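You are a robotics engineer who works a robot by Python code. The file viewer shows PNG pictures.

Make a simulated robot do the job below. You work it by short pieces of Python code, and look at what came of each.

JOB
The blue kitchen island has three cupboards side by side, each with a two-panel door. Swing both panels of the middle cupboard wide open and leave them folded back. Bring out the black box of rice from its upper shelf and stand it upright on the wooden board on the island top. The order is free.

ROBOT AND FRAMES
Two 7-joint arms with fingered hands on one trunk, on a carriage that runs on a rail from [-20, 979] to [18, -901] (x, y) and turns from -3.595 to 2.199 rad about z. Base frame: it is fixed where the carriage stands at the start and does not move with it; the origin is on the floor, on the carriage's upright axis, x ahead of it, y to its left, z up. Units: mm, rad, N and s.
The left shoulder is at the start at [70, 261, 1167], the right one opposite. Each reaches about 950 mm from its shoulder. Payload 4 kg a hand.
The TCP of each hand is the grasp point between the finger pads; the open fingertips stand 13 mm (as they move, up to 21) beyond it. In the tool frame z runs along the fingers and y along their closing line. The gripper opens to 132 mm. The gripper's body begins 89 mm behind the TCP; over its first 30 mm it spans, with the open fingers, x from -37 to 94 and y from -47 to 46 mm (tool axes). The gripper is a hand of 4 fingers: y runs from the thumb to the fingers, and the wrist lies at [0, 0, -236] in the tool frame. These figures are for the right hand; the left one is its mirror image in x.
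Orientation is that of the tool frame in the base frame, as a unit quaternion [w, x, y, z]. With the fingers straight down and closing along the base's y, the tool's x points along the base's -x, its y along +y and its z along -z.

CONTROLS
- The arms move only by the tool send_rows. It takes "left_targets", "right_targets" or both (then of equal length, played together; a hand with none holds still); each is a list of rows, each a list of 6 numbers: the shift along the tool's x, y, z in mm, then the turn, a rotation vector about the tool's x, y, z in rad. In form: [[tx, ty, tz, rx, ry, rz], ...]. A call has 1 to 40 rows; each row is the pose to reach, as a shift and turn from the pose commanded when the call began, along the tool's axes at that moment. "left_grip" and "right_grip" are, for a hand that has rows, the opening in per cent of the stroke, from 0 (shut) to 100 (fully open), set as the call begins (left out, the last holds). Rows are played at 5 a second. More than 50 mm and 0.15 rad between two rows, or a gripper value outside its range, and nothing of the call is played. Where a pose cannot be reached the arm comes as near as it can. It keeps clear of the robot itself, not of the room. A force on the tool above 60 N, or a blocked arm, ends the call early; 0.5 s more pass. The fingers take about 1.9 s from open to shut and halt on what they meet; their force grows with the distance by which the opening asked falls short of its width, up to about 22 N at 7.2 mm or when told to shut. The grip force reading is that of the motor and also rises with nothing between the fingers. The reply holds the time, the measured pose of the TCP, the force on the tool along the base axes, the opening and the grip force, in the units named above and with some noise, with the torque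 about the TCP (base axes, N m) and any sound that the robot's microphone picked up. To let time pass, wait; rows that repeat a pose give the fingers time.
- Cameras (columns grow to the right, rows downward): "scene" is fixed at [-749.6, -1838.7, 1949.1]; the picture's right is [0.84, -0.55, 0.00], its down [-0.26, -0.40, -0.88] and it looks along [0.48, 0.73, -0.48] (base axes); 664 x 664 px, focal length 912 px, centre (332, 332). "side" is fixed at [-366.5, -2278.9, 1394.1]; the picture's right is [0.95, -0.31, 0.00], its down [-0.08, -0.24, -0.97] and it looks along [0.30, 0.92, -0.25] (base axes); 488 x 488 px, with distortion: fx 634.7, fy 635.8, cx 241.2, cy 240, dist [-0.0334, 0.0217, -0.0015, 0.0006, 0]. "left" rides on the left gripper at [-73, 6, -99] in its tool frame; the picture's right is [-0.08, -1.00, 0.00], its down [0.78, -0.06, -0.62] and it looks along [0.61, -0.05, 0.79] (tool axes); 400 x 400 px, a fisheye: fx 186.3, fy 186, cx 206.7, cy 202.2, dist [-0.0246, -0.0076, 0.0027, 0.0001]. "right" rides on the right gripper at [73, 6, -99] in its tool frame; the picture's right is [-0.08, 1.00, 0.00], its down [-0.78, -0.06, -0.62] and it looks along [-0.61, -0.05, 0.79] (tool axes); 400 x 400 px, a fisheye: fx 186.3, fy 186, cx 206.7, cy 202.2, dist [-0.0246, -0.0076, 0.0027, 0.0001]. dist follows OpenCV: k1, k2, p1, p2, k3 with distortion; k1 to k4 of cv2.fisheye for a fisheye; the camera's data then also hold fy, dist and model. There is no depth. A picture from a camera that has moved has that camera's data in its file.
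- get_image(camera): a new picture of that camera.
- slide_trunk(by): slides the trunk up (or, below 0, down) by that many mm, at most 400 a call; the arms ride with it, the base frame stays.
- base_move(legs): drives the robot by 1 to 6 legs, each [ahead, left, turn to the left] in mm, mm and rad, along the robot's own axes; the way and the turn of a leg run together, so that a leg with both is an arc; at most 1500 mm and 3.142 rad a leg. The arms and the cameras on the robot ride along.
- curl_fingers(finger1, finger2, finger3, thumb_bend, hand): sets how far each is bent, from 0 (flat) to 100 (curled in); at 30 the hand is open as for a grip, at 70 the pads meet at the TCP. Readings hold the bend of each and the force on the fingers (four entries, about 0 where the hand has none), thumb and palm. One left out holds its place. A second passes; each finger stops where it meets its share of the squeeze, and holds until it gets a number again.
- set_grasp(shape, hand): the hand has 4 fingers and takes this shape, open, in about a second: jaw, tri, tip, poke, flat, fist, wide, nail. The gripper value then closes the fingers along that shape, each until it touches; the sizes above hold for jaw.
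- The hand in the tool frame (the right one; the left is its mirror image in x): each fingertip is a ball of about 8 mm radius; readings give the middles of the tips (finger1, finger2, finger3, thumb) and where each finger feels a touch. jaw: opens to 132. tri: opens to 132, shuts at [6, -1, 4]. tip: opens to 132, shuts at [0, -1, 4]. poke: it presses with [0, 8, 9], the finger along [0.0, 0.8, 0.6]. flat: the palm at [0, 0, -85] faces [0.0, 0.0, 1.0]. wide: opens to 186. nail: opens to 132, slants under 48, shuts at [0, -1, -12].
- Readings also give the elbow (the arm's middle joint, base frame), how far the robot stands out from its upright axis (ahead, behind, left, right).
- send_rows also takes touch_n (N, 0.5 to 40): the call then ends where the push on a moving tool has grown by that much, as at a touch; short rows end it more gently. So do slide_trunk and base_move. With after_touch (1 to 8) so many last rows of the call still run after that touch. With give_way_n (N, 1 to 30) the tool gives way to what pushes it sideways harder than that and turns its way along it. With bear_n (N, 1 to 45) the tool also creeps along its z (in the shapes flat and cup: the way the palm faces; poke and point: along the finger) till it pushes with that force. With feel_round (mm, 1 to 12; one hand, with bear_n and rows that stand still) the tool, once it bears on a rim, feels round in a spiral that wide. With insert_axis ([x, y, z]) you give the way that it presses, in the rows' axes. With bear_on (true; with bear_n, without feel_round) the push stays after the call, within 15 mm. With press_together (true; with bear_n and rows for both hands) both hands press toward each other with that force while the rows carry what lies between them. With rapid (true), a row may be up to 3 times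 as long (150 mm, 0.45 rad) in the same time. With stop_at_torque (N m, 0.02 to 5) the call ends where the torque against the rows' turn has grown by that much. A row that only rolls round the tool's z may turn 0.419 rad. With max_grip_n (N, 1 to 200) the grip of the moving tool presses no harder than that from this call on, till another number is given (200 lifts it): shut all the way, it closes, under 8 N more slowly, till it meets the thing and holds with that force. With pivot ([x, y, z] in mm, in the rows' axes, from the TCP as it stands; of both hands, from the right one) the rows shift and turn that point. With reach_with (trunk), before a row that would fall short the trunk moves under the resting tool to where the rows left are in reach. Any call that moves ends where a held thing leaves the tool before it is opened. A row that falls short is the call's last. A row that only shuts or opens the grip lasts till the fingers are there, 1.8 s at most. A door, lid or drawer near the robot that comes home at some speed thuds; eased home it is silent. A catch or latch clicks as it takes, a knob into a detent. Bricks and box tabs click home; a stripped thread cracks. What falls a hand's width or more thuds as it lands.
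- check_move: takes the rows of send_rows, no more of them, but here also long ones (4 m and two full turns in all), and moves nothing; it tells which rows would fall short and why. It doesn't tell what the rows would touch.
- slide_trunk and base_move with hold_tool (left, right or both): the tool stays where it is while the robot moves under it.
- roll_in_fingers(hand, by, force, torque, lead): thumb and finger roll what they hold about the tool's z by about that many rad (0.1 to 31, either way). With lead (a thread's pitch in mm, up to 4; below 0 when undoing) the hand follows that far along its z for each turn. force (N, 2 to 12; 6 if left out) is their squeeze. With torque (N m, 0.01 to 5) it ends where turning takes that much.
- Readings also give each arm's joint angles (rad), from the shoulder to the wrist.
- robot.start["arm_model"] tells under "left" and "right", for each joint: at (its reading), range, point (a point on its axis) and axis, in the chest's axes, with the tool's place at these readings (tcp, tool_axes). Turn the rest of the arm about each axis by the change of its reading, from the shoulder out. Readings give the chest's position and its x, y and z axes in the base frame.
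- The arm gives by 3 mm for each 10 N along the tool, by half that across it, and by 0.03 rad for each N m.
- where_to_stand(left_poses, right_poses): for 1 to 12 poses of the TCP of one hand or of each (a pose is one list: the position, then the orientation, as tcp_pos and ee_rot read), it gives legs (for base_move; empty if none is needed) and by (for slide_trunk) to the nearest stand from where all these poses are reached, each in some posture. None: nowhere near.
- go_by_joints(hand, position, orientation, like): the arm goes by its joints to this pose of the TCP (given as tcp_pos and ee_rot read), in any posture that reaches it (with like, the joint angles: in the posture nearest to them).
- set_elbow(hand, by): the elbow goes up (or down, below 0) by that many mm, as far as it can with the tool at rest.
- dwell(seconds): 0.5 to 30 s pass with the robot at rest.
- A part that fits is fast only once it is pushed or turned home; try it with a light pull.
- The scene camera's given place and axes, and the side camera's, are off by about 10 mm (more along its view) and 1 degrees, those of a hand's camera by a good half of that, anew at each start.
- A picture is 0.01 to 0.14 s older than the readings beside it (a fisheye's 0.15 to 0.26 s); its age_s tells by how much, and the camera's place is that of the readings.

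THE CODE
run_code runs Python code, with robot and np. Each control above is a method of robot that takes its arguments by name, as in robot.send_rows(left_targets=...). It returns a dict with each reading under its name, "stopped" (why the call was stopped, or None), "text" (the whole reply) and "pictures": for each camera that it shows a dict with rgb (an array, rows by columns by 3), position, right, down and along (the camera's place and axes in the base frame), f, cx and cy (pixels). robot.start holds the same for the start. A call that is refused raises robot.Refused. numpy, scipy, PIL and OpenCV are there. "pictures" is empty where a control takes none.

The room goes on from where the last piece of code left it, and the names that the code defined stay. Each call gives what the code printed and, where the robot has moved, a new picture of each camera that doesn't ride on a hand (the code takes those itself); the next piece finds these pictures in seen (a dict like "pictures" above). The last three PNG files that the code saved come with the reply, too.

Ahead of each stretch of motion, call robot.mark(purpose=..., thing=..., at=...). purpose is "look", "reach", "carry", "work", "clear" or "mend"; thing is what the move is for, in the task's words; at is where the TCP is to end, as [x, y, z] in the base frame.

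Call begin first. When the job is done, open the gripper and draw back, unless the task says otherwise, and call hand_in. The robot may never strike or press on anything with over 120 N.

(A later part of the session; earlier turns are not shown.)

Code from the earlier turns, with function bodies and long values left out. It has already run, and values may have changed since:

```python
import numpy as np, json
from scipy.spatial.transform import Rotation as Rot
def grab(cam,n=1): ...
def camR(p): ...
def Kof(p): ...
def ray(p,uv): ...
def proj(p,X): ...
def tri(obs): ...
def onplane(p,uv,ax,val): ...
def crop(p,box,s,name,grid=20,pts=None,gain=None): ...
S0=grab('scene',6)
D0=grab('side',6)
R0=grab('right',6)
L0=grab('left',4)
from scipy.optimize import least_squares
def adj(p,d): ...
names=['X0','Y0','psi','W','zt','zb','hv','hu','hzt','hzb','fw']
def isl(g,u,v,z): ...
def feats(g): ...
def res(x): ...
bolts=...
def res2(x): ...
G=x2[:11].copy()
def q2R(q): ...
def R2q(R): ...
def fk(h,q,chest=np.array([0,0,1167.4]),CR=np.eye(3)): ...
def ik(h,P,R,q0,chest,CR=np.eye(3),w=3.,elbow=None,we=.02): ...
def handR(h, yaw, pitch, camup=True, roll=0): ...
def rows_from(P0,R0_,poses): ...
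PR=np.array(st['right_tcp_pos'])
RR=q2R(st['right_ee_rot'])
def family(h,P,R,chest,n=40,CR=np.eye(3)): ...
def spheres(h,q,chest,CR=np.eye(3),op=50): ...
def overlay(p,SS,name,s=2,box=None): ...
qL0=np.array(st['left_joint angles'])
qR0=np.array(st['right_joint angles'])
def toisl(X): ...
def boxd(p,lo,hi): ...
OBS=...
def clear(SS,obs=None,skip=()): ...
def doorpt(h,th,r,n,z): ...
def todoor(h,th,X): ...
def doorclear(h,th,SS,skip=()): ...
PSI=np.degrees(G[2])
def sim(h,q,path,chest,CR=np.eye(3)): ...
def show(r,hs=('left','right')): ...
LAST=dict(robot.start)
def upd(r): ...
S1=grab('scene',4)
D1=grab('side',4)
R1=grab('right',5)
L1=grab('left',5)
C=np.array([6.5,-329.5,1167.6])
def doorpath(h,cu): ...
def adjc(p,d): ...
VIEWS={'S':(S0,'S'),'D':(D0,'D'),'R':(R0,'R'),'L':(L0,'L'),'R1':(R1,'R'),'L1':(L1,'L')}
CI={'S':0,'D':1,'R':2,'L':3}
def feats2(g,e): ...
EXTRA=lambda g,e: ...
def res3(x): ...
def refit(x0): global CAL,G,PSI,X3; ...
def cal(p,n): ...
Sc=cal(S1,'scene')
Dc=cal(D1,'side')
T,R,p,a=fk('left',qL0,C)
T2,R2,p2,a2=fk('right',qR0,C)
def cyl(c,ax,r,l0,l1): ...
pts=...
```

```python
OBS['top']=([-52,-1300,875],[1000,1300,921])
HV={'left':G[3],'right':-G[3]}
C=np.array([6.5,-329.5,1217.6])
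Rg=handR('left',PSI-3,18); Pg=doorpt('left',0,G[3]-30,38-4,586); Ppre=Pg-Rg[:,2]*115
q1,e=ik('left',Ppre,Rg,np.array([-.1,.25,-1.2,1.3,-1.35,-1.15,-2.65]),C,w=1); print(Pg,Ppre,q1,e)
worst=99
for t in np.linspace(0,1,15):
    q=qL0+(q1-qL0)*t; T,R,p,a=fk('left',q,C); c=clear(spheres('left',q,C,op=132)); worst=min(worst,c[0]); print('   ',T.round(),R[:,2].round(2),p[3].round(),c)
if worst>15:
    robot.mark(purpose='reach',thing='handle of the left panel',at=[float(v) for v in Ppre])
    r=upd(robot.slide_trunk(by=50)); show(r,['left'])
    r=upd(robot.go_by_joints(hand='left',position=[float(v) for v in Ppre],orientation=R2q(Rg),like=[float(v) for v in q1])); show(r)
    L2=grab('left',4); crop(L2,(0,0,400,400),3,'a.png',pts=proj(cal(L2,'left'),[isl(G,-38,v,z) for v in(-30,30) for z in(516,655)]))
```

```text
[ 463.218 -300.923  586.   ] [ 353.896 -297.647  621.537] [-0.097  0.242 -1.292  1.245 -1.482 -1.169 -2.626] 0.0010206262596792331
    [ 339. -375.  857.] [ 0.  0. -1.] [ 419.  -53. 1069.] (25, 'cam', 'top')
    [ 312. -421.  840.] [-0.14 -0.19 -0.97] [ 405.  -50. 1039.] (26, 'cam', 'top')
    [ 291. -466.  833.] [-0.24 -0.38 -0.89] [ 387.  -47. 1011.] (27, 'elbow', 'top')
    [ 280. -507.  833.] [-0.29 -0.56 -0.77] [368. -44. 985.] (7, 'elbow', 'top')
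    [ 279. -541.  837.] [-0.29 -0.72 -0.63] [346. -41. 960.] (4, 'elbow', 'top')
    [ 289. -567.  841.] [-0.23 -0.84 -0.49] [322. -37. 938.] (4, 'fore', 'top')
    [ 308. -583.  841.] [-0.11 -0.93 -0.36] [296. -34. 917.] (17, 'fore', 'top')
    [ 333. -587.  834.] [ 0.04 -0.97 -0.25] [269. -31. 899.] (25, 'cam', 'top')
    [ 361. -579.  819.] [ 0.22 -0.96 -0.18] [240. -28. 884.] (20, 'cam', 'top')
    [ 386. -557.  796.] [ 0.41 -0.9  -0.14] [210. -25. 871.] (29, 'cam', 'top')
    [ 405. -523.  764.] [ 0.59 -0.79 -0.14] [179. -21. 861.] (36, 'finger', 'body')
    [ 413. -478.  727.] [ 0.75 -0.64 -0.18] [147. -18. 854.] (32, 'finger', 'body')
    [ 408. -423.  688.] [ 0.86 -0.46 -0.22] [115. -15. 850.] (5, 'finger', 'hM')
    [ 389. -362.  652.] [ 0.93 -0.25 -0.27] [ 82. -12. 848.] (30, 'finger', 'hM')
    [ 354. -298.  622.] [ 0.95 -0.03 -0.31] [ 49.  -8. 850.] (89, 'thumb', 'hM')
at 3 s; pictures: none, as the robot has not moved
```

```python
def spheres(h,q,chest,CR=np.eye(3),op=50):
    T,R,p,a=fk(h,q,chest,CR); sg=1 if h=='right' else -1; S=[]
    sh,el,wr=p[1],p[3],p[5]; a6=-a[5]*sg
    ua=-a[2] if np.dot(a[2],el-sh)<0 else a[2]
    for t in np.linspace(.25,.9,4): S.append(('upper',sh+ua*373*t,56))
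    for l in (-18,18): S.append(('elbow',el+a[3]*l,57))
    S.append(('elbow2',p[4],54))
    yk=wr+a6*68
    for t in np.linspace(0.25,1,5): S.append(('fore',p[4]+(yk-p[4])*t,48 if t<.5 else 44))
    S.append(('wrist',wr,53))
    for z in (-180,-140,-110): S.append(('hand',T+R@[0,0,z],48))
    S.append(('cam',T+R@[73*sg,6,-99],24)); S.append(('block',T+R@[-45*sg,0,-145],22))
    for z in (-70,-35,5):
        f=(z+89)/94; yy=30*(1-f)+(op/2+8)*f
        for xx in (-23,0,23): S.append(('finger',T+R@[xx,yy,z],9 if z>0 else 12))
        S.append(('thumb',T+R@[0,-yy-2,z],9 if z>0 else 12))
    return S
out=[]
for dz in (0,50):
  Cc=np.array([6.5,-329.5,1167.6+dz])
  for P in [(330,-295,640),(300,-295,680),(300,-295,720),(330,-295,720),(280,-295,660)]:
    for pt in (10,20):
      for qg in ([-.4,.1,-.8,1.7,-1.7,-.9,-2.7],[-.1,.3,-1.3,1.7,-1.4,-1.3,-2.7]):
        q1,e=ik('left',np.array(P,float),handR('left',-3,pt),np.array(qg),Cc,w=1)
        cs=[clear(spheres('left',qL0+(q1-qL0)*t,Cc,op=132)) for t in np.linspace(0.04,1,20)]
        out.append((min(cs),dz,P,pt,q1.round(2),round(e,1)))
for o in sorted(out,key=lambda o:-o[0][0]): print(o)
```

```text
((24, 'elbow2', 'top'), 50, (300, -295, 720), 20, array([-0.55,  0.2 , -0.88,  1.68, -1.75, -0.86, -2.93]), np.float64(0.0))
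((22, 'elbow2', 'top'), 50, (300, -295, 680), 20, array([-0.49,  0.2 , -0.89,  1.54, -1.79, -0.88, -2.8 ]), np.float64(0.0))
((21, 'elbow2', 'top'), 50, (300, -295, 720), 10, array([-0.47,  0.24, -0.93,  1.55, -1.94, -0.99, -2.69]), np.float64(0.0))
((21, 'elbow2', 'top'), 50, (300, -295, 720), 20, array([-0.18,  0.37, -1.38,  1.68, -1.4 , -1.3 , -2.93]), np.float64(0.0))
((20, 'elbow2', 'top'), 50, (330, -295, 720), 20, array([-0.14,  0.36, -1.36,  1.68, -1.35, -1.27, -2.95]), np.float64(0.0))
((20, 'elbow2', 'top'), 50, (280, -295, 660), 20, array([-0.49,  0.2 , -0.91,  1.47, -1.84, -0.92, -2.71]), np.float64(0.0))
((17, 'elbow2', 'top'), 50, (300, -295, 680), 20, array([-0.16,  0.35, -1.39,  1.54, -1.42, -1.27, -2.81]), np.float64(0.0))
((17, 'elbow2', 'top'), 50, (300, -295, 720), 10, array([-0.15,  0.35, -1.41,  1.54, -1.57, -1.35, -2.76]), np.float64(0.0))
((17, 'elbow2', 'top'), 50, (330, -295, 720), 10, array([-0.11,  0.35, -1.38,  1.53, -1.53, -1.31, -2.77]), np.float64(0.0))
((16, 'finger', 'dh'), 50, (330, -295, 720), 20, array([-0.53,  0.16, -0.82,  1.67, -1.72, -0.79, -2.97]), np.float64(0.0))
((16, 'elbow2', 'top'), 50, (280, -295, 660), 20, array([-0.18,  0.33, -1.4 ,  1.46, -1.45, -1.29, -2.74]), np.float64(0.0))
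((15, 'fore', 'top'), 50, (300, -295, 680), 10, array([-0.41,  0.22, -0.95,  1.4 , -1.97, -1.03, -2.58]), np.float64(0.0))
((13, 'elbow2', 'top'), 50, (330, -295, 640), 20, array([-0.1 ,  0.31, -1.37,  1.38, -1.41, -1.22, -2.71]), np.float64(0.0))
((13, 'elbow2', 'top'), 50, (300, -295, 680), 10, array([-0.13,  0.32, -1.42,  1.38, -1.58, -1.35, -2.64]), np.float64(0.0))
((12, 'elbow2', 'top'), 50, (280, -295, 660), 10, array([-0.14,  0.3 , -1.44,  1.3 , -1.61, -1.38, -2.58]), np.float64(0.0))
((11, 'fore', 'top'), 50, (330, -295, 640), 20, array([-0.39,  0.17, -0.88,  1.38, -1.8 , -0.87, -2.7 ]), np.float64(0.0))
((11, 'fore', 'top'), 50, (280, -295, 660), 10, array([-0.41,  0.21, -0.97,  1.31, -2.  , -1.08, -2.51]), np.float64(0.0))
((8, 'finger', 'dh'), 50, (330, -295, 720), 10, array([-0.42,  0.22, -0.91,  1.55, -1.9 , -0.94, -2.71]), np.float64(0.0))
((4, 'elbow2', 'top'), 0, (330, -295, 720), 20, array([-0.8 , -0.11, -0.5 ,  1.86, -2.04, -0.4 , -2.97]), np.float64(0.0))
((3, 'elbow2', 'top'), 0, (300, -295, 720), 20, array([-0.81, -0.  , -0.6 ,  1.86, -1.99, -0.54, -2.97]), np.float64(0.0))
((2, 'fore', 'top'), 50, (330, -295, 640), 10, array([-0.07,  0.27, -1.41,  1.21, -1.57, -1.32, -2.53]), np.float64(0.0))
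((-3, 'elbow2', 'top'), 0, (300, -295, 680), 20, array([-0.56,  0.2 , -0.88,  1.71, -1.74, -0.86, -2.97]), np.float64(0.0))
((-4, 'elbow2', 'top'), 0, (300, -295, 720), 10, array([-0.53,  0.24, -0.92,  1.72, -1.9 , -0.94, -2.84]), np.float64(0.0))
((-4, 'elbow2', 'top'), 0, (300, -295, 720), 20, array([ 0.13,  0.39, -1.79,  1.86, -1.16, -1.66, -2.97]), np.float64(0.0))
((-4, 'elbow2', 'top'), 0, (330, -295, 720), 10, array([-0.49,  0.22, -0.89,  1.72, -1.86, -0.9 , -2.87]), np.float64(0.0))
((-4, 'elbow2', 'top'), 0, (280, -295, 660), 20, array([-0.56,  0.21, -0.9 ,  1.65, -1.79, -0.89, -2.87]), np.float64(0.0))
((-4, 'fore', 'top'), 50, (330, -295, 640), 10, array([-0.31,  0.18, -0.95,  1.22, -1.98, -1.03, -2.47]), np.float64(0.0))
((-5, 'elbow2', 'top'), 0, (330, -295, 640), 20, array([-0.47,  0.18, -0.86,  1.57, -1.74, -0.83, -2.87]), np.float64(0.0))
((-5, 'elbow2', 'top'), 0, (300, -295, 680), 20, array([-0.19,  0.37, -1.39,  1.71, -1.39, -1.3 , -2.96]), np.float64(0.0))
((-5, 'elbow2', 'top'), 0, (300, -295, 720), 10, array([-0.17,  0.38, -1.4 ,  1.71, -1.56, -1.35, -2.91]), np.float64(0.0))
((-5, 'elbow2', 'top'), 0, (330, -295, 720), 10, array([-0.13,  0.38, -1.38,  1.71, -1.51, -1.32, -2.92]), np.float64(0.0))
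((-5, 'elbow2', 'top'), 0, (330, -295, 720), 20, array([ 0.19,  0.4 , -1.77,  1.86, -1.1 , -1.63, -2.97]), np.float64(0.0))
((-6, 'elbow2', 'top'), 0, (300, -295, 680), 10, array([-0.48,  0.24, -0.93,  1.59, -1.93, -0.98, -2.72]), np.float64(0.0))
((-6, 'elbow2', 'top'), 0, (280, -295, 660), 20, array([-0.21,  0.37, -1.4 ,  1.64, -1.43, -1.31, -2.89]), np.float64(0.0))
((-7, 'elbow2', 'top'), 0, (330, -295, 640), 20, array([-0.13,  0.35, -1.36,  1.57, -1.37, -1.24, -2.86]), np.float64(0.0))
((-7, 'elbow2', 'top'), 0, (300, -295, 680), 10, array([-0.15,  0.36, -1.41,  1.57, -1.57, -1.35, -2.79]), np.float64(0.0))
((-7, 'elbow2', 'top'), 0, (280, -295, 660), 10, array([-0.48,  0.24, -0.95,  1.51, -1.97, -1.03, -2.65]), np.float64(0.0))
((-8, 'elbow2', 'top'), 0, (330, -295, 640), 10, array([-0.38,  0.21, -0.92,  1.43, -1.93, -0.97, -2.62]), np.float64(0.0))
((-8, 'elbow2', 'top'), 0, (280, -295, 660), 10, array([-0.17,  0.35, -1.43,  1.5 , -1.6 , -1.38, -2.72]), np.float64(0.0))
((-10, 'elbow2', 'top'), 0, (330, -295, 640), 10, array([-0.09,  0.32, -1.39,  1.42, -1.55, -1.31, -2.68]), np.float64(0.0))
at 3 s; pictures: none, as the robot has not moved
```

```python
C=np.array([6.5,-329.5,1237.6])
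Ppre=np.array([305,-296,675.]); Rp=handR('left',PSI-3,20)
q1,e=ik('left',Ppre,Rp,np.array([-.4,.2,-.95,1.5,-1.75,-.95,-2.75]),C,w=1); print(q1,e)
cs=[clear(spheres('left',qL0+(q1-qL0)*t,C,op=132)) for t in np.linspace(0,1,25)]; print(cs)
if min(cs)[0]>22:
    robot.mark(purpose='reach',thing='handle of the left panel',at=[float(v) for v in Ppre])
    r=upd(robot.slide_trunk(by=70)); show(r,['left'])
    r=upd(robot.go_by_joints(hand='left',position=[float(v) for v in Ppre],orientation=R2q(Rp),like=[float(v) for v in q1])); show(r)
    L2=grab('left',4); crop(L2,(0,0,400,400),3,'a.png',pts=proj(cal(L2,'left'),[isl(G,-38,v,z) for v in(-30,30) for z in(516,655)]))
```

```text
[-0.415  0.199 -0.955  1.433 -1.755 -0.961 -2.735] 0.0004449193496139076
[(41, 'cam', 'top'), (36, 'cam', 'top'), (38, 'cam', 'top'), (45, 'cam', 'top'), (42, 'elbow2', 'top'), (32, 'elbow2', 'top'), (30, 'elbow2', 'top'), (35, 'elbow2', 'top'), (29, 'fore', 'top'), (27, 'fore', 'top'), (34, 'fore', 'top'), (45, 'fore', 'top'), (46, 'cam', 'top'), (43, 'cam', 'top'), (42, 'cam', 'top'), (43, 'cam', 'top'), (48, 'cam', 'top'), (55, 'cam', 'top'), (42, 'finger', 'dh'), (26, 'finger', 'dh'), (43, 'finger', 'dh'), (63, 'finger', 'hM'), (77, 'finger', 'hM'), (105, 'finger', 'hM'), (138, 'thumb', 'hM')]
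t 4.0 stopped None base [6.7, -330.6, -0.008] chest [7.6, -328.0, 1236.7] [-715.0, 225.0]
left [339.6, -375.4, 877.1] yaw 44.9 pitch 89.8 F [0.2, 0.8, 0.2] T [0.01, 0.03, 0.03] op 131.7 gf 0.1 ff [0.0, 0.1, 0.0, 0.0, 0.0, 0.1]
    q [1.157, 0.124, -1.524, 1.862, -1.967, 1.681, 0.136] el [418.8, -54.0, 1089.6]
t 7.8 stopped None base [6.7, -330.6, -0.008] chest [7.3, -327.8, 1236.3] [-715.0, 225.0]
left [305.5, -296.2, 675.6] yaw -1.9 pitch 20.0 F [-0.4, 0.3, 0.2] T [-0.01, 0.01, -0.01] op 131.8 gf 0.1 ff [0.0, 0.0, 0.1, 0.0, 0.1, 0.1]
    q [-0.428, 0.194, -0.937, 1.438, -1.768, -0.948, -2.735] el [-54.3, -20.5, 892.6]
right [339.0, -849.9, 863.3] yaw 89.8 pitch 89.9 F [0.4, -0.8, 0.7] T [-0.02, 0.01, 0.01] op 131.9 gf 0.0 ff [0.1, 0.1, 0.1, 0.0, 0.0, 0.0]
    q [-0.29, 2.002, -0.56, 2.334, 1.246, -0.667, -0.714] el [137.5, -932.5, 1366.1]
at 8 s; pictures: scene, side, a.png
```

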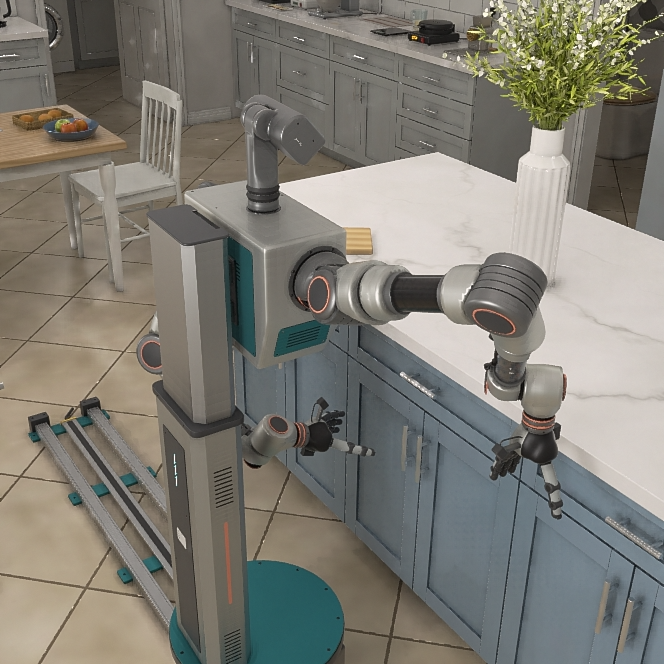

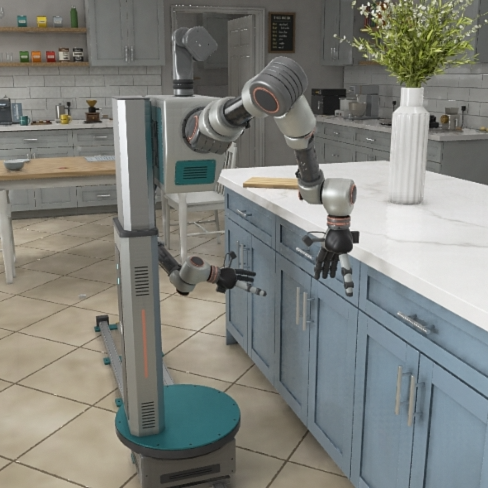

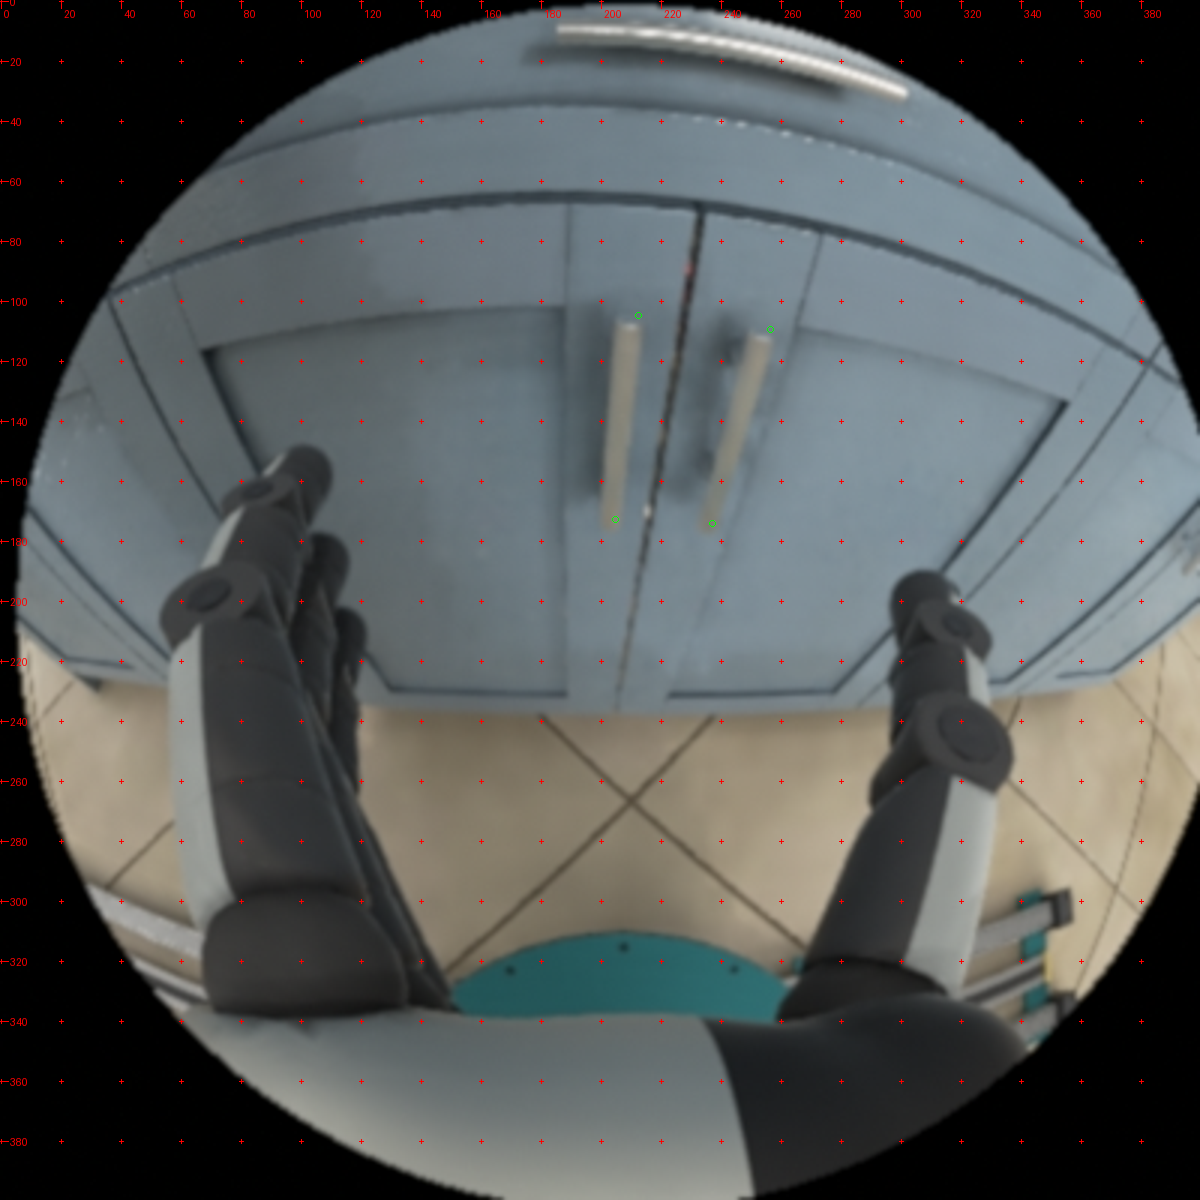

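```python
VIEWS['L2']=(L2,'L')
PL2=np.array(LAST['left_tcp_pos']); RL2=q2R(LAST['left_ee_rot'])
def tipw(P,R,t): return P+R@np.array(t)
def EXTRA(g,e):
    X0,Y0,psi,W,zt,zb,hv,hu,hzt,hzb,fw=g; I=lambda *a:isl(g,*a)
    return [(I(-hu,hv,hzt),dict(L2=(209.3,107))),(I(-hu,-hv,hzt),dict(L2=(253,112))),(I(-hu,hv,hzb),dict(L2=(203,174.5))),(I(-hu,-hv,hzb),dict(L2=(235.5,175.5))),
     (I(0,0,zt),dict(L2=(233,68))),(I(0,0,zb),dict(L2=(205,237))),(I(0,W,zt),dict(L2=(36,98))),(I(0,-W,zt),dict(L2=(382,120))),(np.r_[e[4:6],0],dict(L2=(210,266.5))),
     (I(0,fw,zt-fw),dict(L2=(188,102))),(I(0,-fw,zt-fw),dict(L2=(265.5,108))),
     (np.array([6.6+e[0],-329.5+1.2,e[1]]),dict(L2=(207.5,315))),
     (tipw(PL2,RL2,[-23.5,74.1,4.8]),dict(L2=(100.5,158))),(tipw(PL2,RL2,[0.1,-75.7,3.7]),dict(L2=(306.5,199.5))),
     (tipw(PR,RR,[23.3,73.9,4.6]),dict(R=(309,153.5))),(tipw(PR,RR,[-.5,-74.7,3.9]),dict(R=(104.5,199.5)))]
refit(X3)
HV={'left':G[3],'right':-G[3]}
print(isl(G,-G[7],G[6],586),isl(G,-G[7],-G[6],586))
def cur(h): return np.array(LAST[h+'_tcp_pos']),q2R(LAST[h+'_ee_rot'])
P,R=cur('left')
r=robot.check_move(left_targets=rows_from(P,R,[(p_,r_) for _,p_,r_ in doorpath('left',True)])); print(r['text'])
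```

```text
[('X0', 498.954, 0.9449), ('Y0', -330.4828, 0.7846), ('psi', 0.0207, 0.002), ('W', 334.768, 0.6868), ('zt', 701.843, 0.9001), ('zb', 102.5779, 2.6064), ('hv', 30.0929, 0.4803), ('hu', 37.5541, 0.903), ('hzt', 653.7842, 0.8935), ('hzb', 514.3174, 1.08), ('fw', 59.6738, 0.7268)]
[[-16.403 -16.515  -3.862   0.01    0.001  -0.016]
 [  0.599   4.456 -14.649  -0.003  -0.011  -0.001]
 [  3.579   2.048   2.652  -0.004   0.001   0.016]
 [ -1.813  -1.33    2.948  -0.003  -0.001  -0.002]] [ 203.317  245.868  389.902  279.393  405.17  -364.769  420.822  789.242  924.055]
[-0.2  1.  -2.4 -0.2 -0.2 -0.1 -0.3 -0.3 -0.   0.4  0.1 -0.4 -0.2 -0.3 -0.3  0.3 -0.1 -0.1 -0.1 -0.1  0.   0.1 -0.1  0.1  0.4 -0.   0.1  0.1 -0.2  0.1  0.5
  0.1  0.1  0.2  0.3 -0.1  0.1 -0.1 -0.  -0.2 -0.7 -0.3 -0.2  0.2 -0.  -0.2 -0.4 -0.2  0.1  0.  -0.  -0.1  0.1 -0.2  0.1 -0.1 -0.4  0.1  0.  -0.3 -0.4 -1.2
 -0.6 -0.3 -0.8 -0.3  0.4  0.5  0.1  1.7 -0.2  0.2  0.3 -0.2  1.  -0.2  1.5 -0.7  0.4 -0.5  0.1 -0.3  1.4  0.5 -0.5 -0.7  2.  -1.9 -1.6  0.4  1.1 -1.   0.8
 -0.9 -0.3  0.2 -0.1 -0.9 -0.3 -0.6  2.8  1.5  0.1 -0.3 -0.5  0.3 -1.  -1.  -0.2  0.4  0.  -0.6  0.   0.3 -0.9 -0.1 -0.4 -0.   0.6  0.4  0.5 -0.3  0.1  1.3
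 -0.3 -0.2  0.5 -0.2 -0.  -0.1]
[ 460.786 -301.172  586.   ] [ 462.03  -361.345  586.   ]
every row is in reach
left fingertips at the last pose, as now bent (base frame): [[393.0, 358.0, 650.0], [385.0, 354.0, 628.0], [377.0, 350.0, 607.0], [451.0, 219.0, 629.0]]
at 8 s; pictures: scene, side
```

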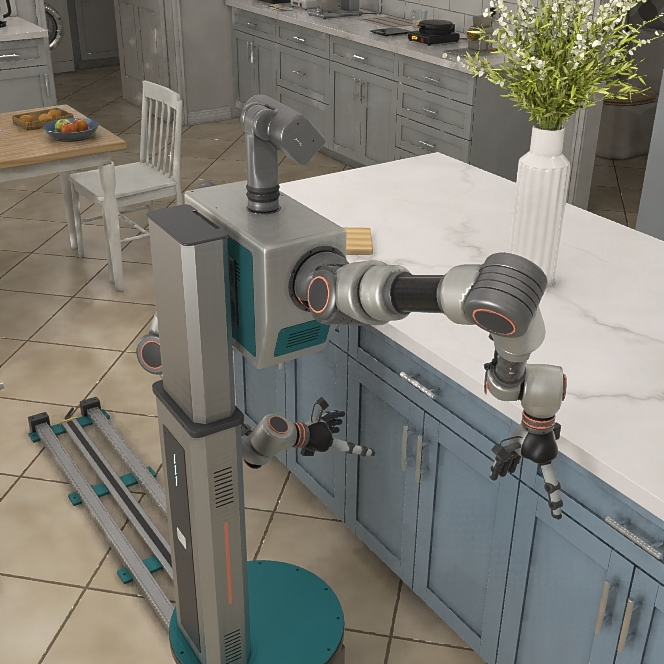

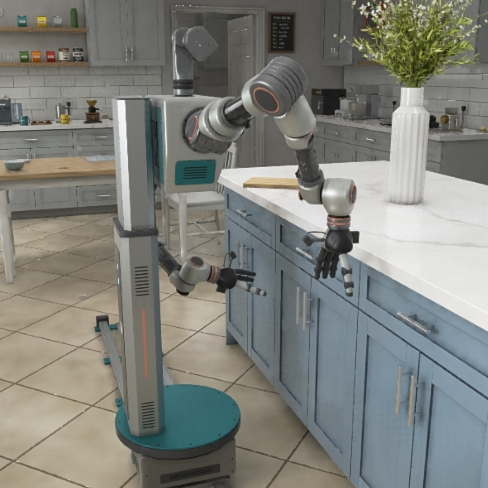

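```python
from scipy.interpolate import CubicSpline, PchipInterpolator
from scipy.spatial.transform import RotationSpline
CMD={'left':(Ppre.copy(),Rp.copy()),'right':cur('right')}
def smooth(wps,v=35,w=.11,n=None,ein=2.,eout=3.):
    # wps: list of (P,R) incl. the start; returns poses at 5 Hz with eased ends
    Ps=np.array([p for p,_ in wps],float); Rs=Rot.from_matrix([r for _,r in wps])
    d=np.maximum(np.linalg.norm(np.diff(Ps,axis=0),axis=1)/v,(Rs[:-1].inv()*Rs[1:]).magnitude()/w)+1e-6
    s=np.r_[0,np.cumsum(d)]; cs=CubicSpline(s,Ps,bc_type='natural'); rs=RotationSpline(s,Rs)
    n=n or int(np.ceil(s[-1]+(ein+eout)/2))
    k=np.arange(n)+.5; sp=np.minimum(1,np.minimum((k+.3)/max(ein,1e-3),(n-k+.1)/max(eout,1e-3))); u=np.cumsum(sp)/sp.sum()*s[-1]
    return [(cs(t),rs(t).as_matrix()) for t in u]
def play(paths,**kw):
    args={h+'_targets':rows_from(*CMD[h],p) for h,p in paths.items()}
    r=upd(robot.send_rows(**args,**kw))
    for h,p in paths.items():
        P,R=cur(h)
        if r['stopped'] is None and np.linalg.norm(P-p[-1][0])<6 and 'give_way_n' not in kw: CMD[h]=(np.array(p[-1][0]),p[-1][1])
        else: CMD[h]=(P,R); print('resync',h,'off plan by',(P-p[-1][0]).round(1))
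    show(r,list(paths)); return r
def chk(paths):
    r=robot.check_move(**{h+'_targets':rows_from(*CMD[h],p) for h,p in paths.items()}); t=r['text'].split('\n')[0]; print(t); return t.startswith('every row')
def mark(purpose,thing,P): robot.mark(purpose=purpose,thing=thing,at=[round(float(v),1) for v in P])
RH=G[3]-G[6]; HUo=G[7]
def grasp_pose(h,th,yaw,pitch=15,z=585,depth=6):
    s=1 if h=='left' else -1; R=handR(h,PSI+s*yaw,pitch); zh=R[:,2].copy(); zh[2]=0; zh/=np.linalg.norm(zh)
    return doorpt(h,th,RH,HUo,z)+zh*depth+R[:,1]*1.0,R
Pg,Rg=grasp_pose('left',0,-3)
path=smooth([CMD['left'],(Pg-Rg[:,2]*55,Rg),(Pg,Rg)],v=22,eout=4); print(len(path))
if chk({'left':path}):
    mark('reach','handle of the left panel',Pg)
    r=play({'left':path},left_grip=33)
    L3=grab('left',3); crop(L3,(80,20,340,280),4,'a.png',pts=proj(cal(L3,'left'),[isl(G,-HUo,v,z) for v in(-30,30) for z in(514,584,654)])); print(r['left_fingertips'])
```

```text
12
every row is in reach
t 10.5 stopped None base [6.7, -330.6, -0.008] chest [7.4, -327.8, 1236.3] [-715.0, 225.0]
left [468.0, -299.0, 585.5] yaw -1.6 pitch 15.0 F [0.2, -0.5, 0.2] T [0.0, -0.02, -0.01] op 44.7 gf 0.0 ff [0.0, 0.0, 0.0, 0.0, 0.1, 0.1]
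    q [0.017, 0.024, -0.937, 0.771, -1.871, -0.916, -2.307] el [100.8, -82.7, 866.9]
  * left joints allow a turn about the tool's z of [0.698, -5.236]
[[-22.6, 30.4, 4.7], [-0.4, 29.8, 5.0], [22.8, 30.9, 4.5], [0.0, -31.1, 2.7]]
at 10 s; pictures: scene, side, a.png
```

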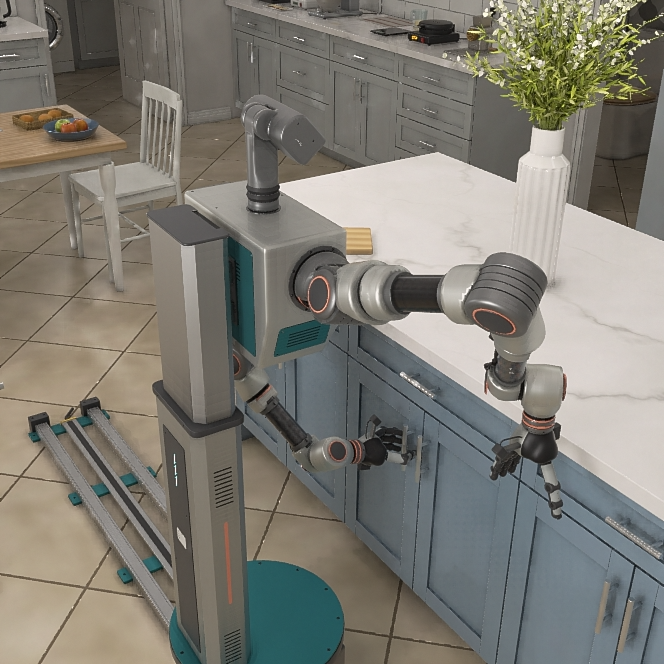

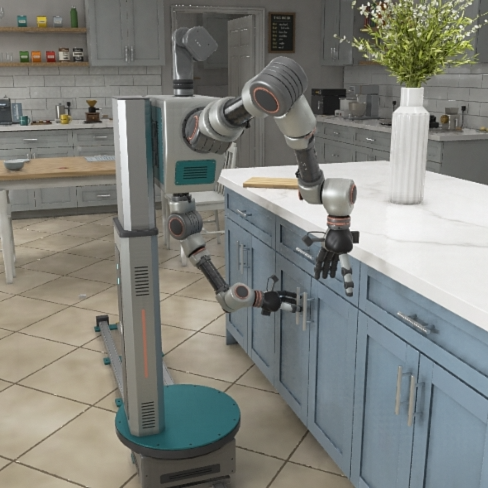

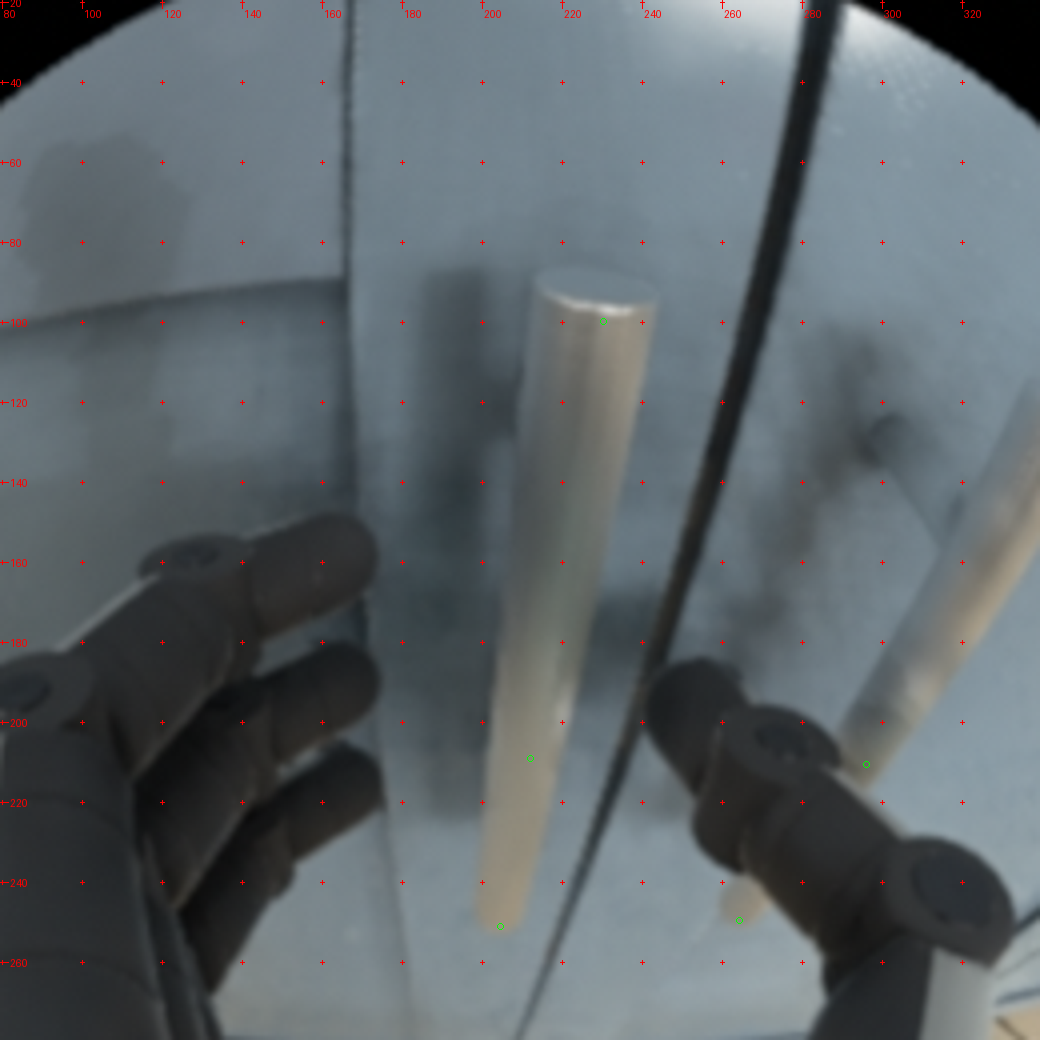

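```python
mark('work','left panel of the middle cupboard',Pg)
r=play({'left':[CMD['left']]*2},left_grip=0); print(r['left_fingertips'],r['left_bend'])
def ease(a,b,n,ein=2.,eout=2.):
    k=np.arange(n)+.5; sp=np.minimum(1,np.minimum((k+.3)/ein,(n-k+.1)/eout)); return a+(b-a)*np.cumsum(sp)/sp.sum()
def pullpose(h,th): return grasp_pose(h,th,-3-.63*th,15+5*th/90)
if 3<r['left_opening']<22 or r['left_gripper_force']>5:
    path=[pullpose('left',t) for t in ease(0,30,11,4,2)]
    mark('work','left panel of the middle cupboard',path[-1][0])
    r=play({'left':path}); print(r['text'][-300:]); print(r['left_fingertips'])
    L4=grab('left',2); crop(L4,(0,0,400,400),2,'a.png',grid=None)
```

```text
t 13.2 stopped None base [6.7, -330.6, -0.008] chest [7.5, -328.0, 1236.3] [-715.0, 225.0]
left [468.4, -299.3, 585.6] yaw -1.5 pitch 14.9 F [1.0, -0.2, 0.4] T [0.02, 0.01, -0.04] op 1.6 gf 21.3 ff [0.0, 0.0, 1.0, 0.1, 0.1, 0.0]
    q [0.017, 0.024, -0.937, 0.77, -1.869, -0.916, -2.309] el [102.1, -86.4, 862.2]
  * left_mean force [0.07, -0.2, -0.07]
  * left_touch [None, None, [24.4, 2.1, -6.6], None]
  * right_mean force [0.01, 0.08, -0.01]
  * left joints allow a turn about the tool's z of [0.698, -5.236]
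[[-22.9, -1.5, 0.3], [0.5, 7.0, 5.2], [23.5, 0.4, 1.3], [-0.1, -5.5, 0.3]] [75.0, 70.0, 74.0, 71.0]
t 15.9 stopped None base [6.7, -330.6, -0.008] chest [7.2, -328.0, 1236.3] [-715.0, 225.0]
left [316.1, -244.4, 585.3] yaw -20.7 pitch 16.5 F [-1.7, -2.9, -0.6] T [0.01, -0.13, -0.02] op 0.0 gf 22.2 ff [2.8, 0.0, 1.8, 0.1, 2.3, 0.1]
    q [-0.169, 0.421, -1.126, 1.15, -1.993, -0.86, -2.218] el [31.1, 60.6, 888.8]
  * left_touch [[-28.5, -11.7, 7.4], None, [25.3, 2.7, -7.6], [1.1, -5.8, -19.2]]
  * left joints allow a turn about the tool's z of [0.873, -5.236]
 a turn about the tool's z of: [0.873, -5.236]
trunk travel left (down, up): [-715.0, 225.0]
robot x, y, heading: [6.7, -330.6, -0.008]
stands out: [386.0, 219.0, 1519.0, 786.0]
chest position: [7.2, -328.0, 1236.3]
chest axes: [[1.0, -0.0062, 0.0001], [0.0062, 1.0, 0.0002], [-0.0001, -0.0002, 1.0]]
[[-22.9, -9.4, -1.3], [0.3, 8.9, 5.8], [23.0, -1.1, 3.0], [-0.1, -1.8, -0.4]]
at 16 s; pictures: scene, side, a.png
```

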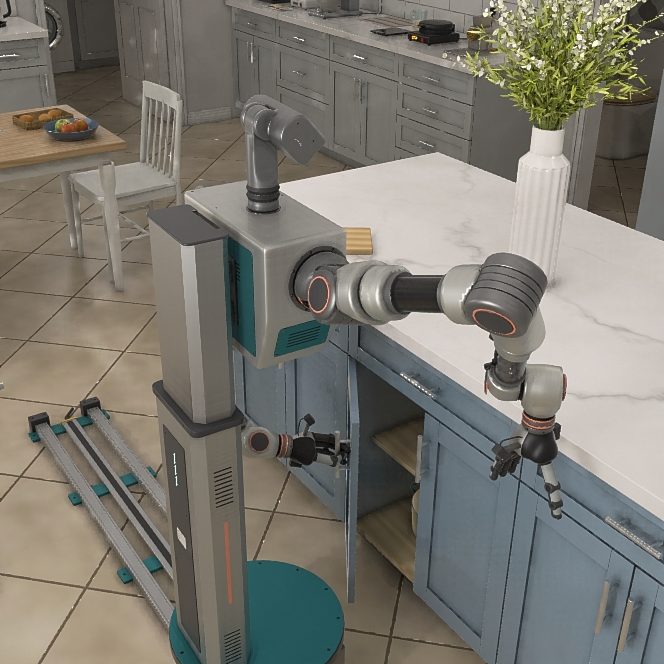

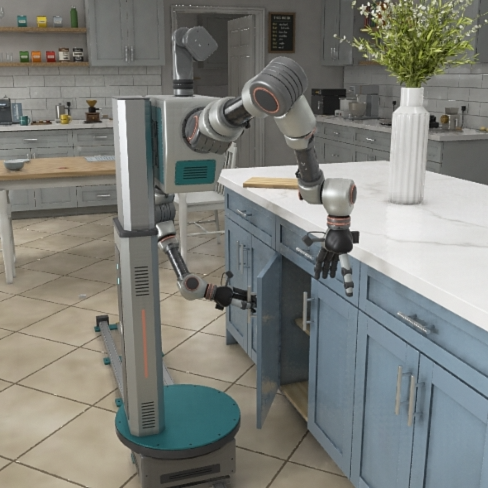

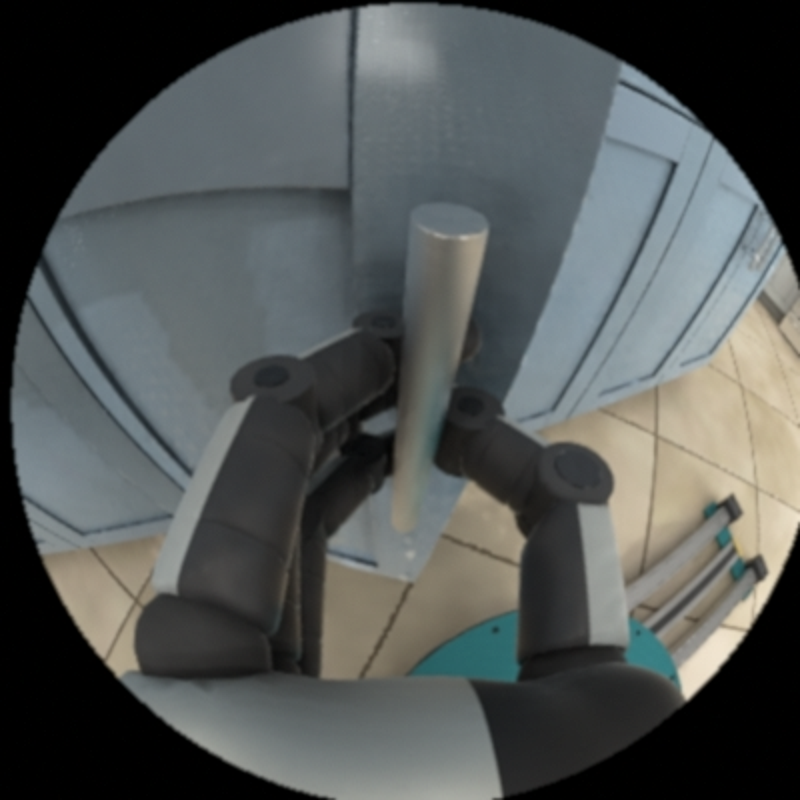

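```python
L4=grab('left',4); Lc=cal(L4,'left'); S4=cal(grab('scene',3),'scene'); D4=cal(grab('side',3),'side')
for th in (30,32,34):
    print(th,proj(Lc,[doorpt('left',th,G[3]-1.5,0,103),doorpt('left',th,RH,HUo,514),doorpt('left',th,RH,HUo,654)]).round(1).tolist(),proj(D4,[doorpt('left',th,G[3]-1.5,0,103),doorpt('left',th,G[3]-1.5,0,700)]).round(1).tolist())
pts=[doorpt('left',32,r,n,z) for r in (1.5,G[3]-1.5) for n in (0,-19) for z in (103,700)]
crop(D4,(230,230,330,440),5,'a.png',grid=10,pts=proj(D4,pts)); crop(S4,(320,340,440,620),4,'b.png',grid=10,pts=proj(S4,pts)); crop(Lc,(130,80,300,330),4,'c.png',grid=10,pts=proj(Lc,pts+[doorpt('left',32,RH,HUo,z) for z in(514,654)]))
```

```text
30 [[206.3, 284.8], [200.8, 246.5], [218.9, 100.0]] [[261.1, 427.5], [262.2, 276.7]]
32 [[205.6, 288.3], [197.0, 256.3], [210.1, 110.8]] [[258.1, 427.1], [258.9, 276.5]]
34 [[204.7, 291.8], [192.7, 266.2], [197.2, 125.3]] [[255.1, 426.7], [255.7, 276.2]]
at 16 s; pictures: a.png, b.png, c.png
```

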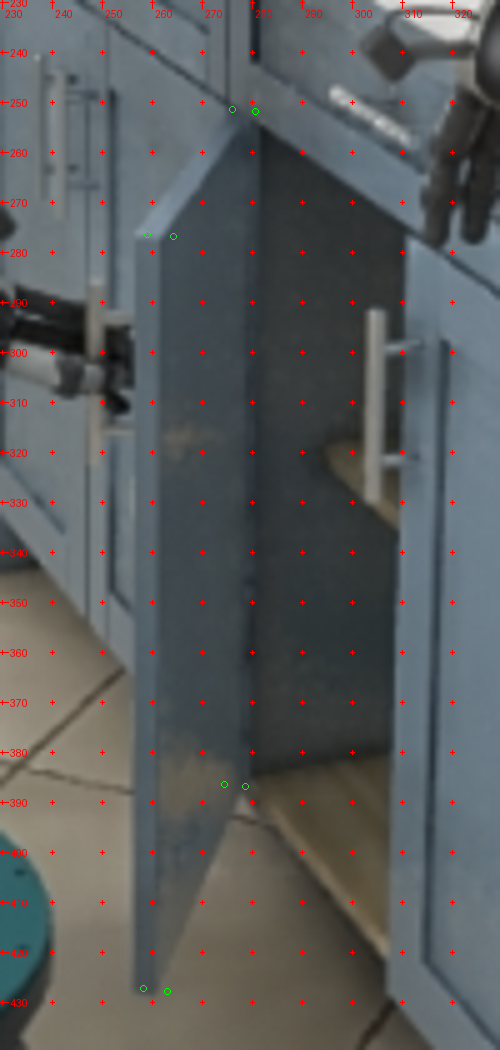

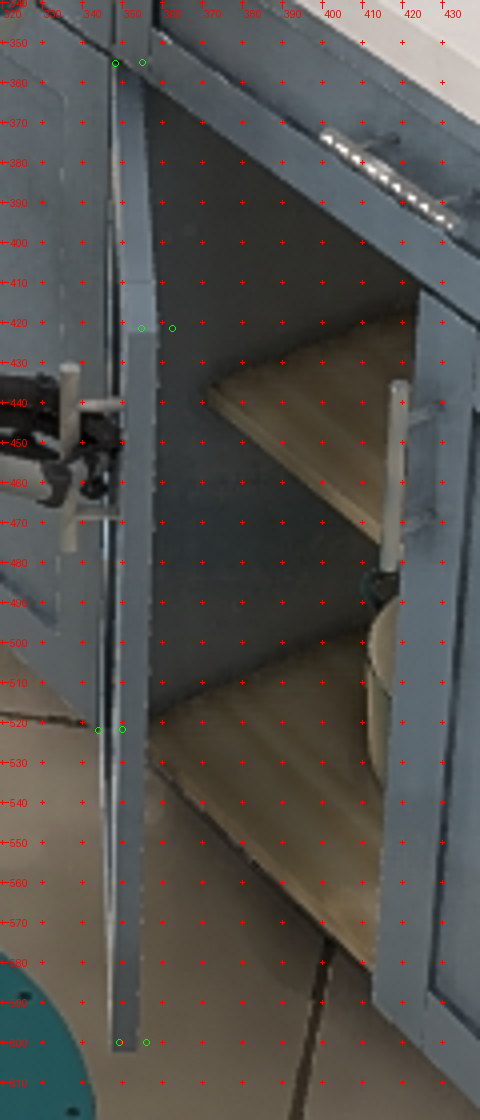

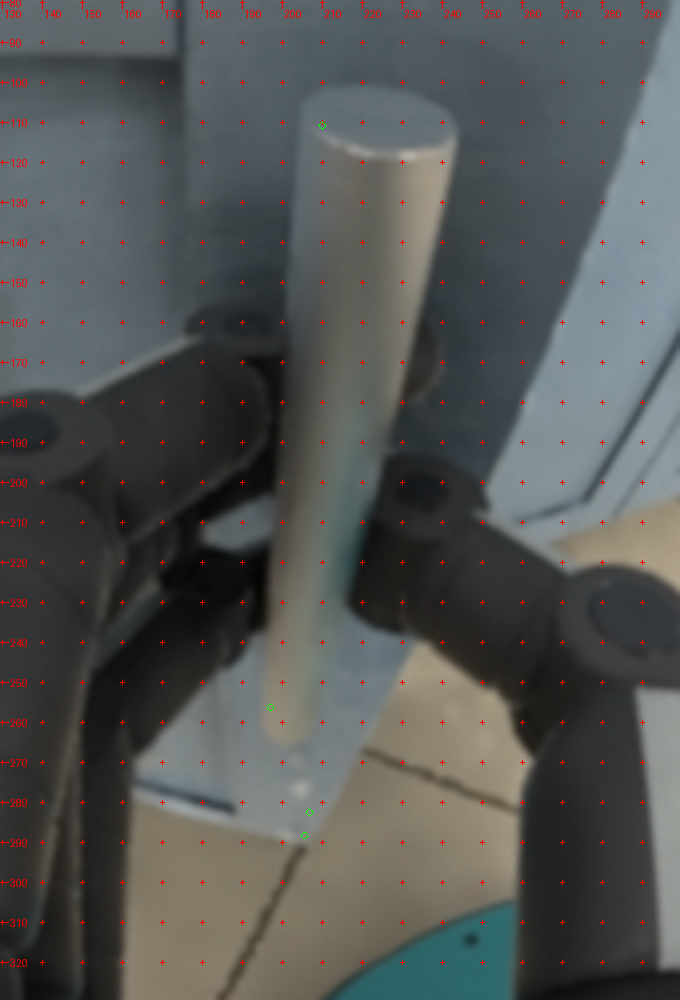

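```python
HU={'left':-1.5,'right':-1.5}
def pullpose(h,th): return grasp_pose(h,th,-3-.63*th-5*(max(th-30,0)/62),15+5*th/90,depth=4)
path=[pullpose('left',t) for t in ease(31,92,21,3,7)]
print(path[0][0],CMD['left'][0])
if chk({'left':path}):
    mark('work','left panel of the middle cupboard',path[-1][0])
    r=play({'left':path}); print(r['left_fingertips'])
    L5=cal(grab('left',3),'left'); crop(L5,(0,0,400,400),2,'a.png',grid=20,pts=proj(L5,[doorpt('left',92,RH,HUo,z) for z in(514,654)]+[doorpt('left',92,G[3]-1.5,0,103)]))
```

```text
[ 307.61  -239.615  585.   ] [ 318.864 -243.307  585.   ]
every row is in reach
t 20.6 stopped None base [6.7, -330.6, -0.008] chest [5.9, -329.2, 1240.0] [-715.0, 225.0]
left [188.5, 40.1, 585.8] yaw -64.6 pitch 19.4 F [1.7, -0.4, 2.1] T [-0.43, -0.25, -0.15] op 0.0 gf 21.9 ff [10.4, 0.0, 10.9, 0.2, 0.4, 0.0]
    q [0.234, 0.925, -1.81, 0.862, -2.578, -1.279, -1.491] el [131.8, 211.5, 995.4]
  * left_touch [[-27.8, -12.1, 6.5], None, [24.1, 5.1, -5.6], [0.8, -3.9, -17.3]]
  * left joints allow a turn about the tool's z of [1.571, -4.538]
[[-23.2, -8.7, -1.0], [-0.2, 9.4, 7.6], [23.4, 1.7, 5.1], [-1.1, -0.8, -0.2]]
at 21 s; pictures: scene, side, a.png
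```

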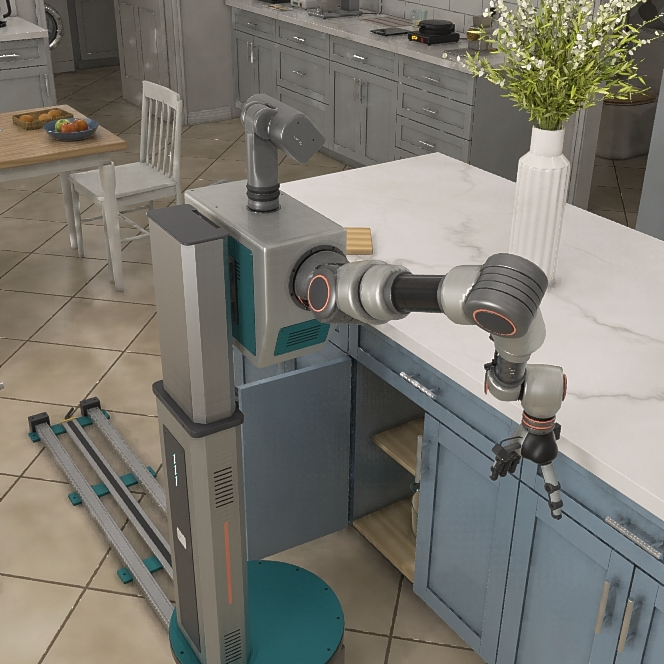

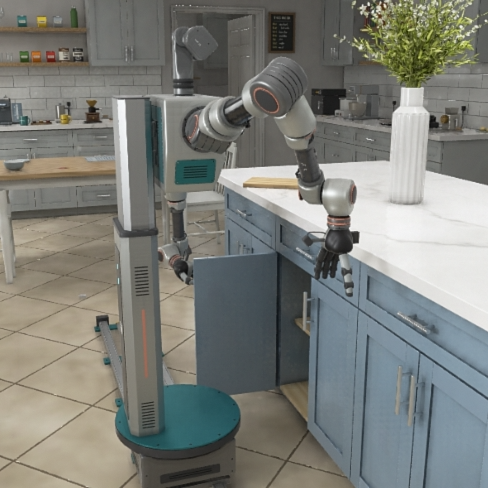

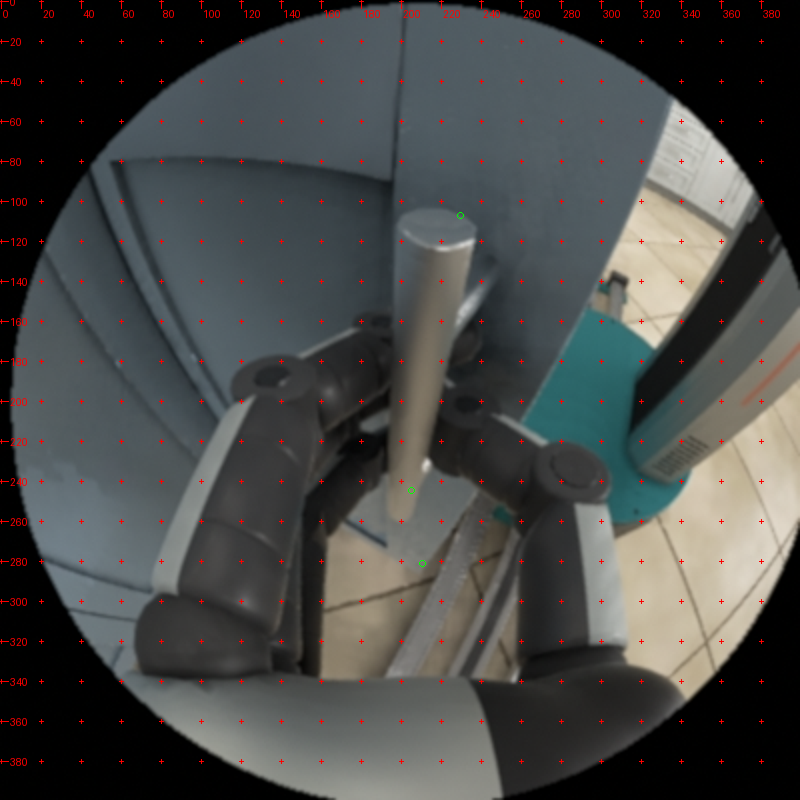

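```python
def round1(h,th):
    s=1 if h=='left' else -1; P,R=CMD[h]
    hold=[(P-R[:,2]*d,R) for d in (0,2,4,7)]
    wps=[hold[-1],(P-R[:,2]*50,R)]+[(doorpt(h,th,r,n,z),handR(h,PSI+s*yw,pt)) for r,n,z,yw,pt in [(378,62,600,-42,22),(402,0,612,-16,25)]]
    return hold+smooth(wps,v=30,w=.12,ein=2,eout=2)
path=round1('left',94); print(len(path))
if chk({'left':path}):
    mark('reach','inner face of the left panel',path[-1][0])
    r=play({'left':path},left_grip=33)
    L6=cal(grab('left',3),'left'); D6=cal(grab('side',3),'side')
    pts=[doorpt('left',94,G[3]-1.5,n,z) for n in (0,-19) for z in (103,700)]
    crop(L6,(0,0,400,400),2,'a.png',grid=20,pts=proj(L6,pts)); crop(D6,(150,230,300,410),5,'b.png',grid=10,pts=proj(D6,pts))
```

```text
15
every row is in reach
t 25.3 stopped None base [6.7, -330.5, -0.008] chest [6.4, -327.9, 1239.8] [-715.0, 225.0]
left [88.5, 23.3, 611.9] yaw -15.0 pitch 25.1 F [0.3, 0.8, 1.6] T [0.02, -0.03, 0.01] op 43.8 gf 0.0 ff [0.1, 0.1, 0.0, 0.1, 0.0, 0.0]
    q [-0.37, 0.901, -1.513, 1.203, -1.791, -1.374, -1.946] el [-12.7, 204.0, 998.8]
  * left joints allow a turn about the tool's z of [1.047, -4.887]
at 25 s; pictures: scene, side, a.png, b.png
```

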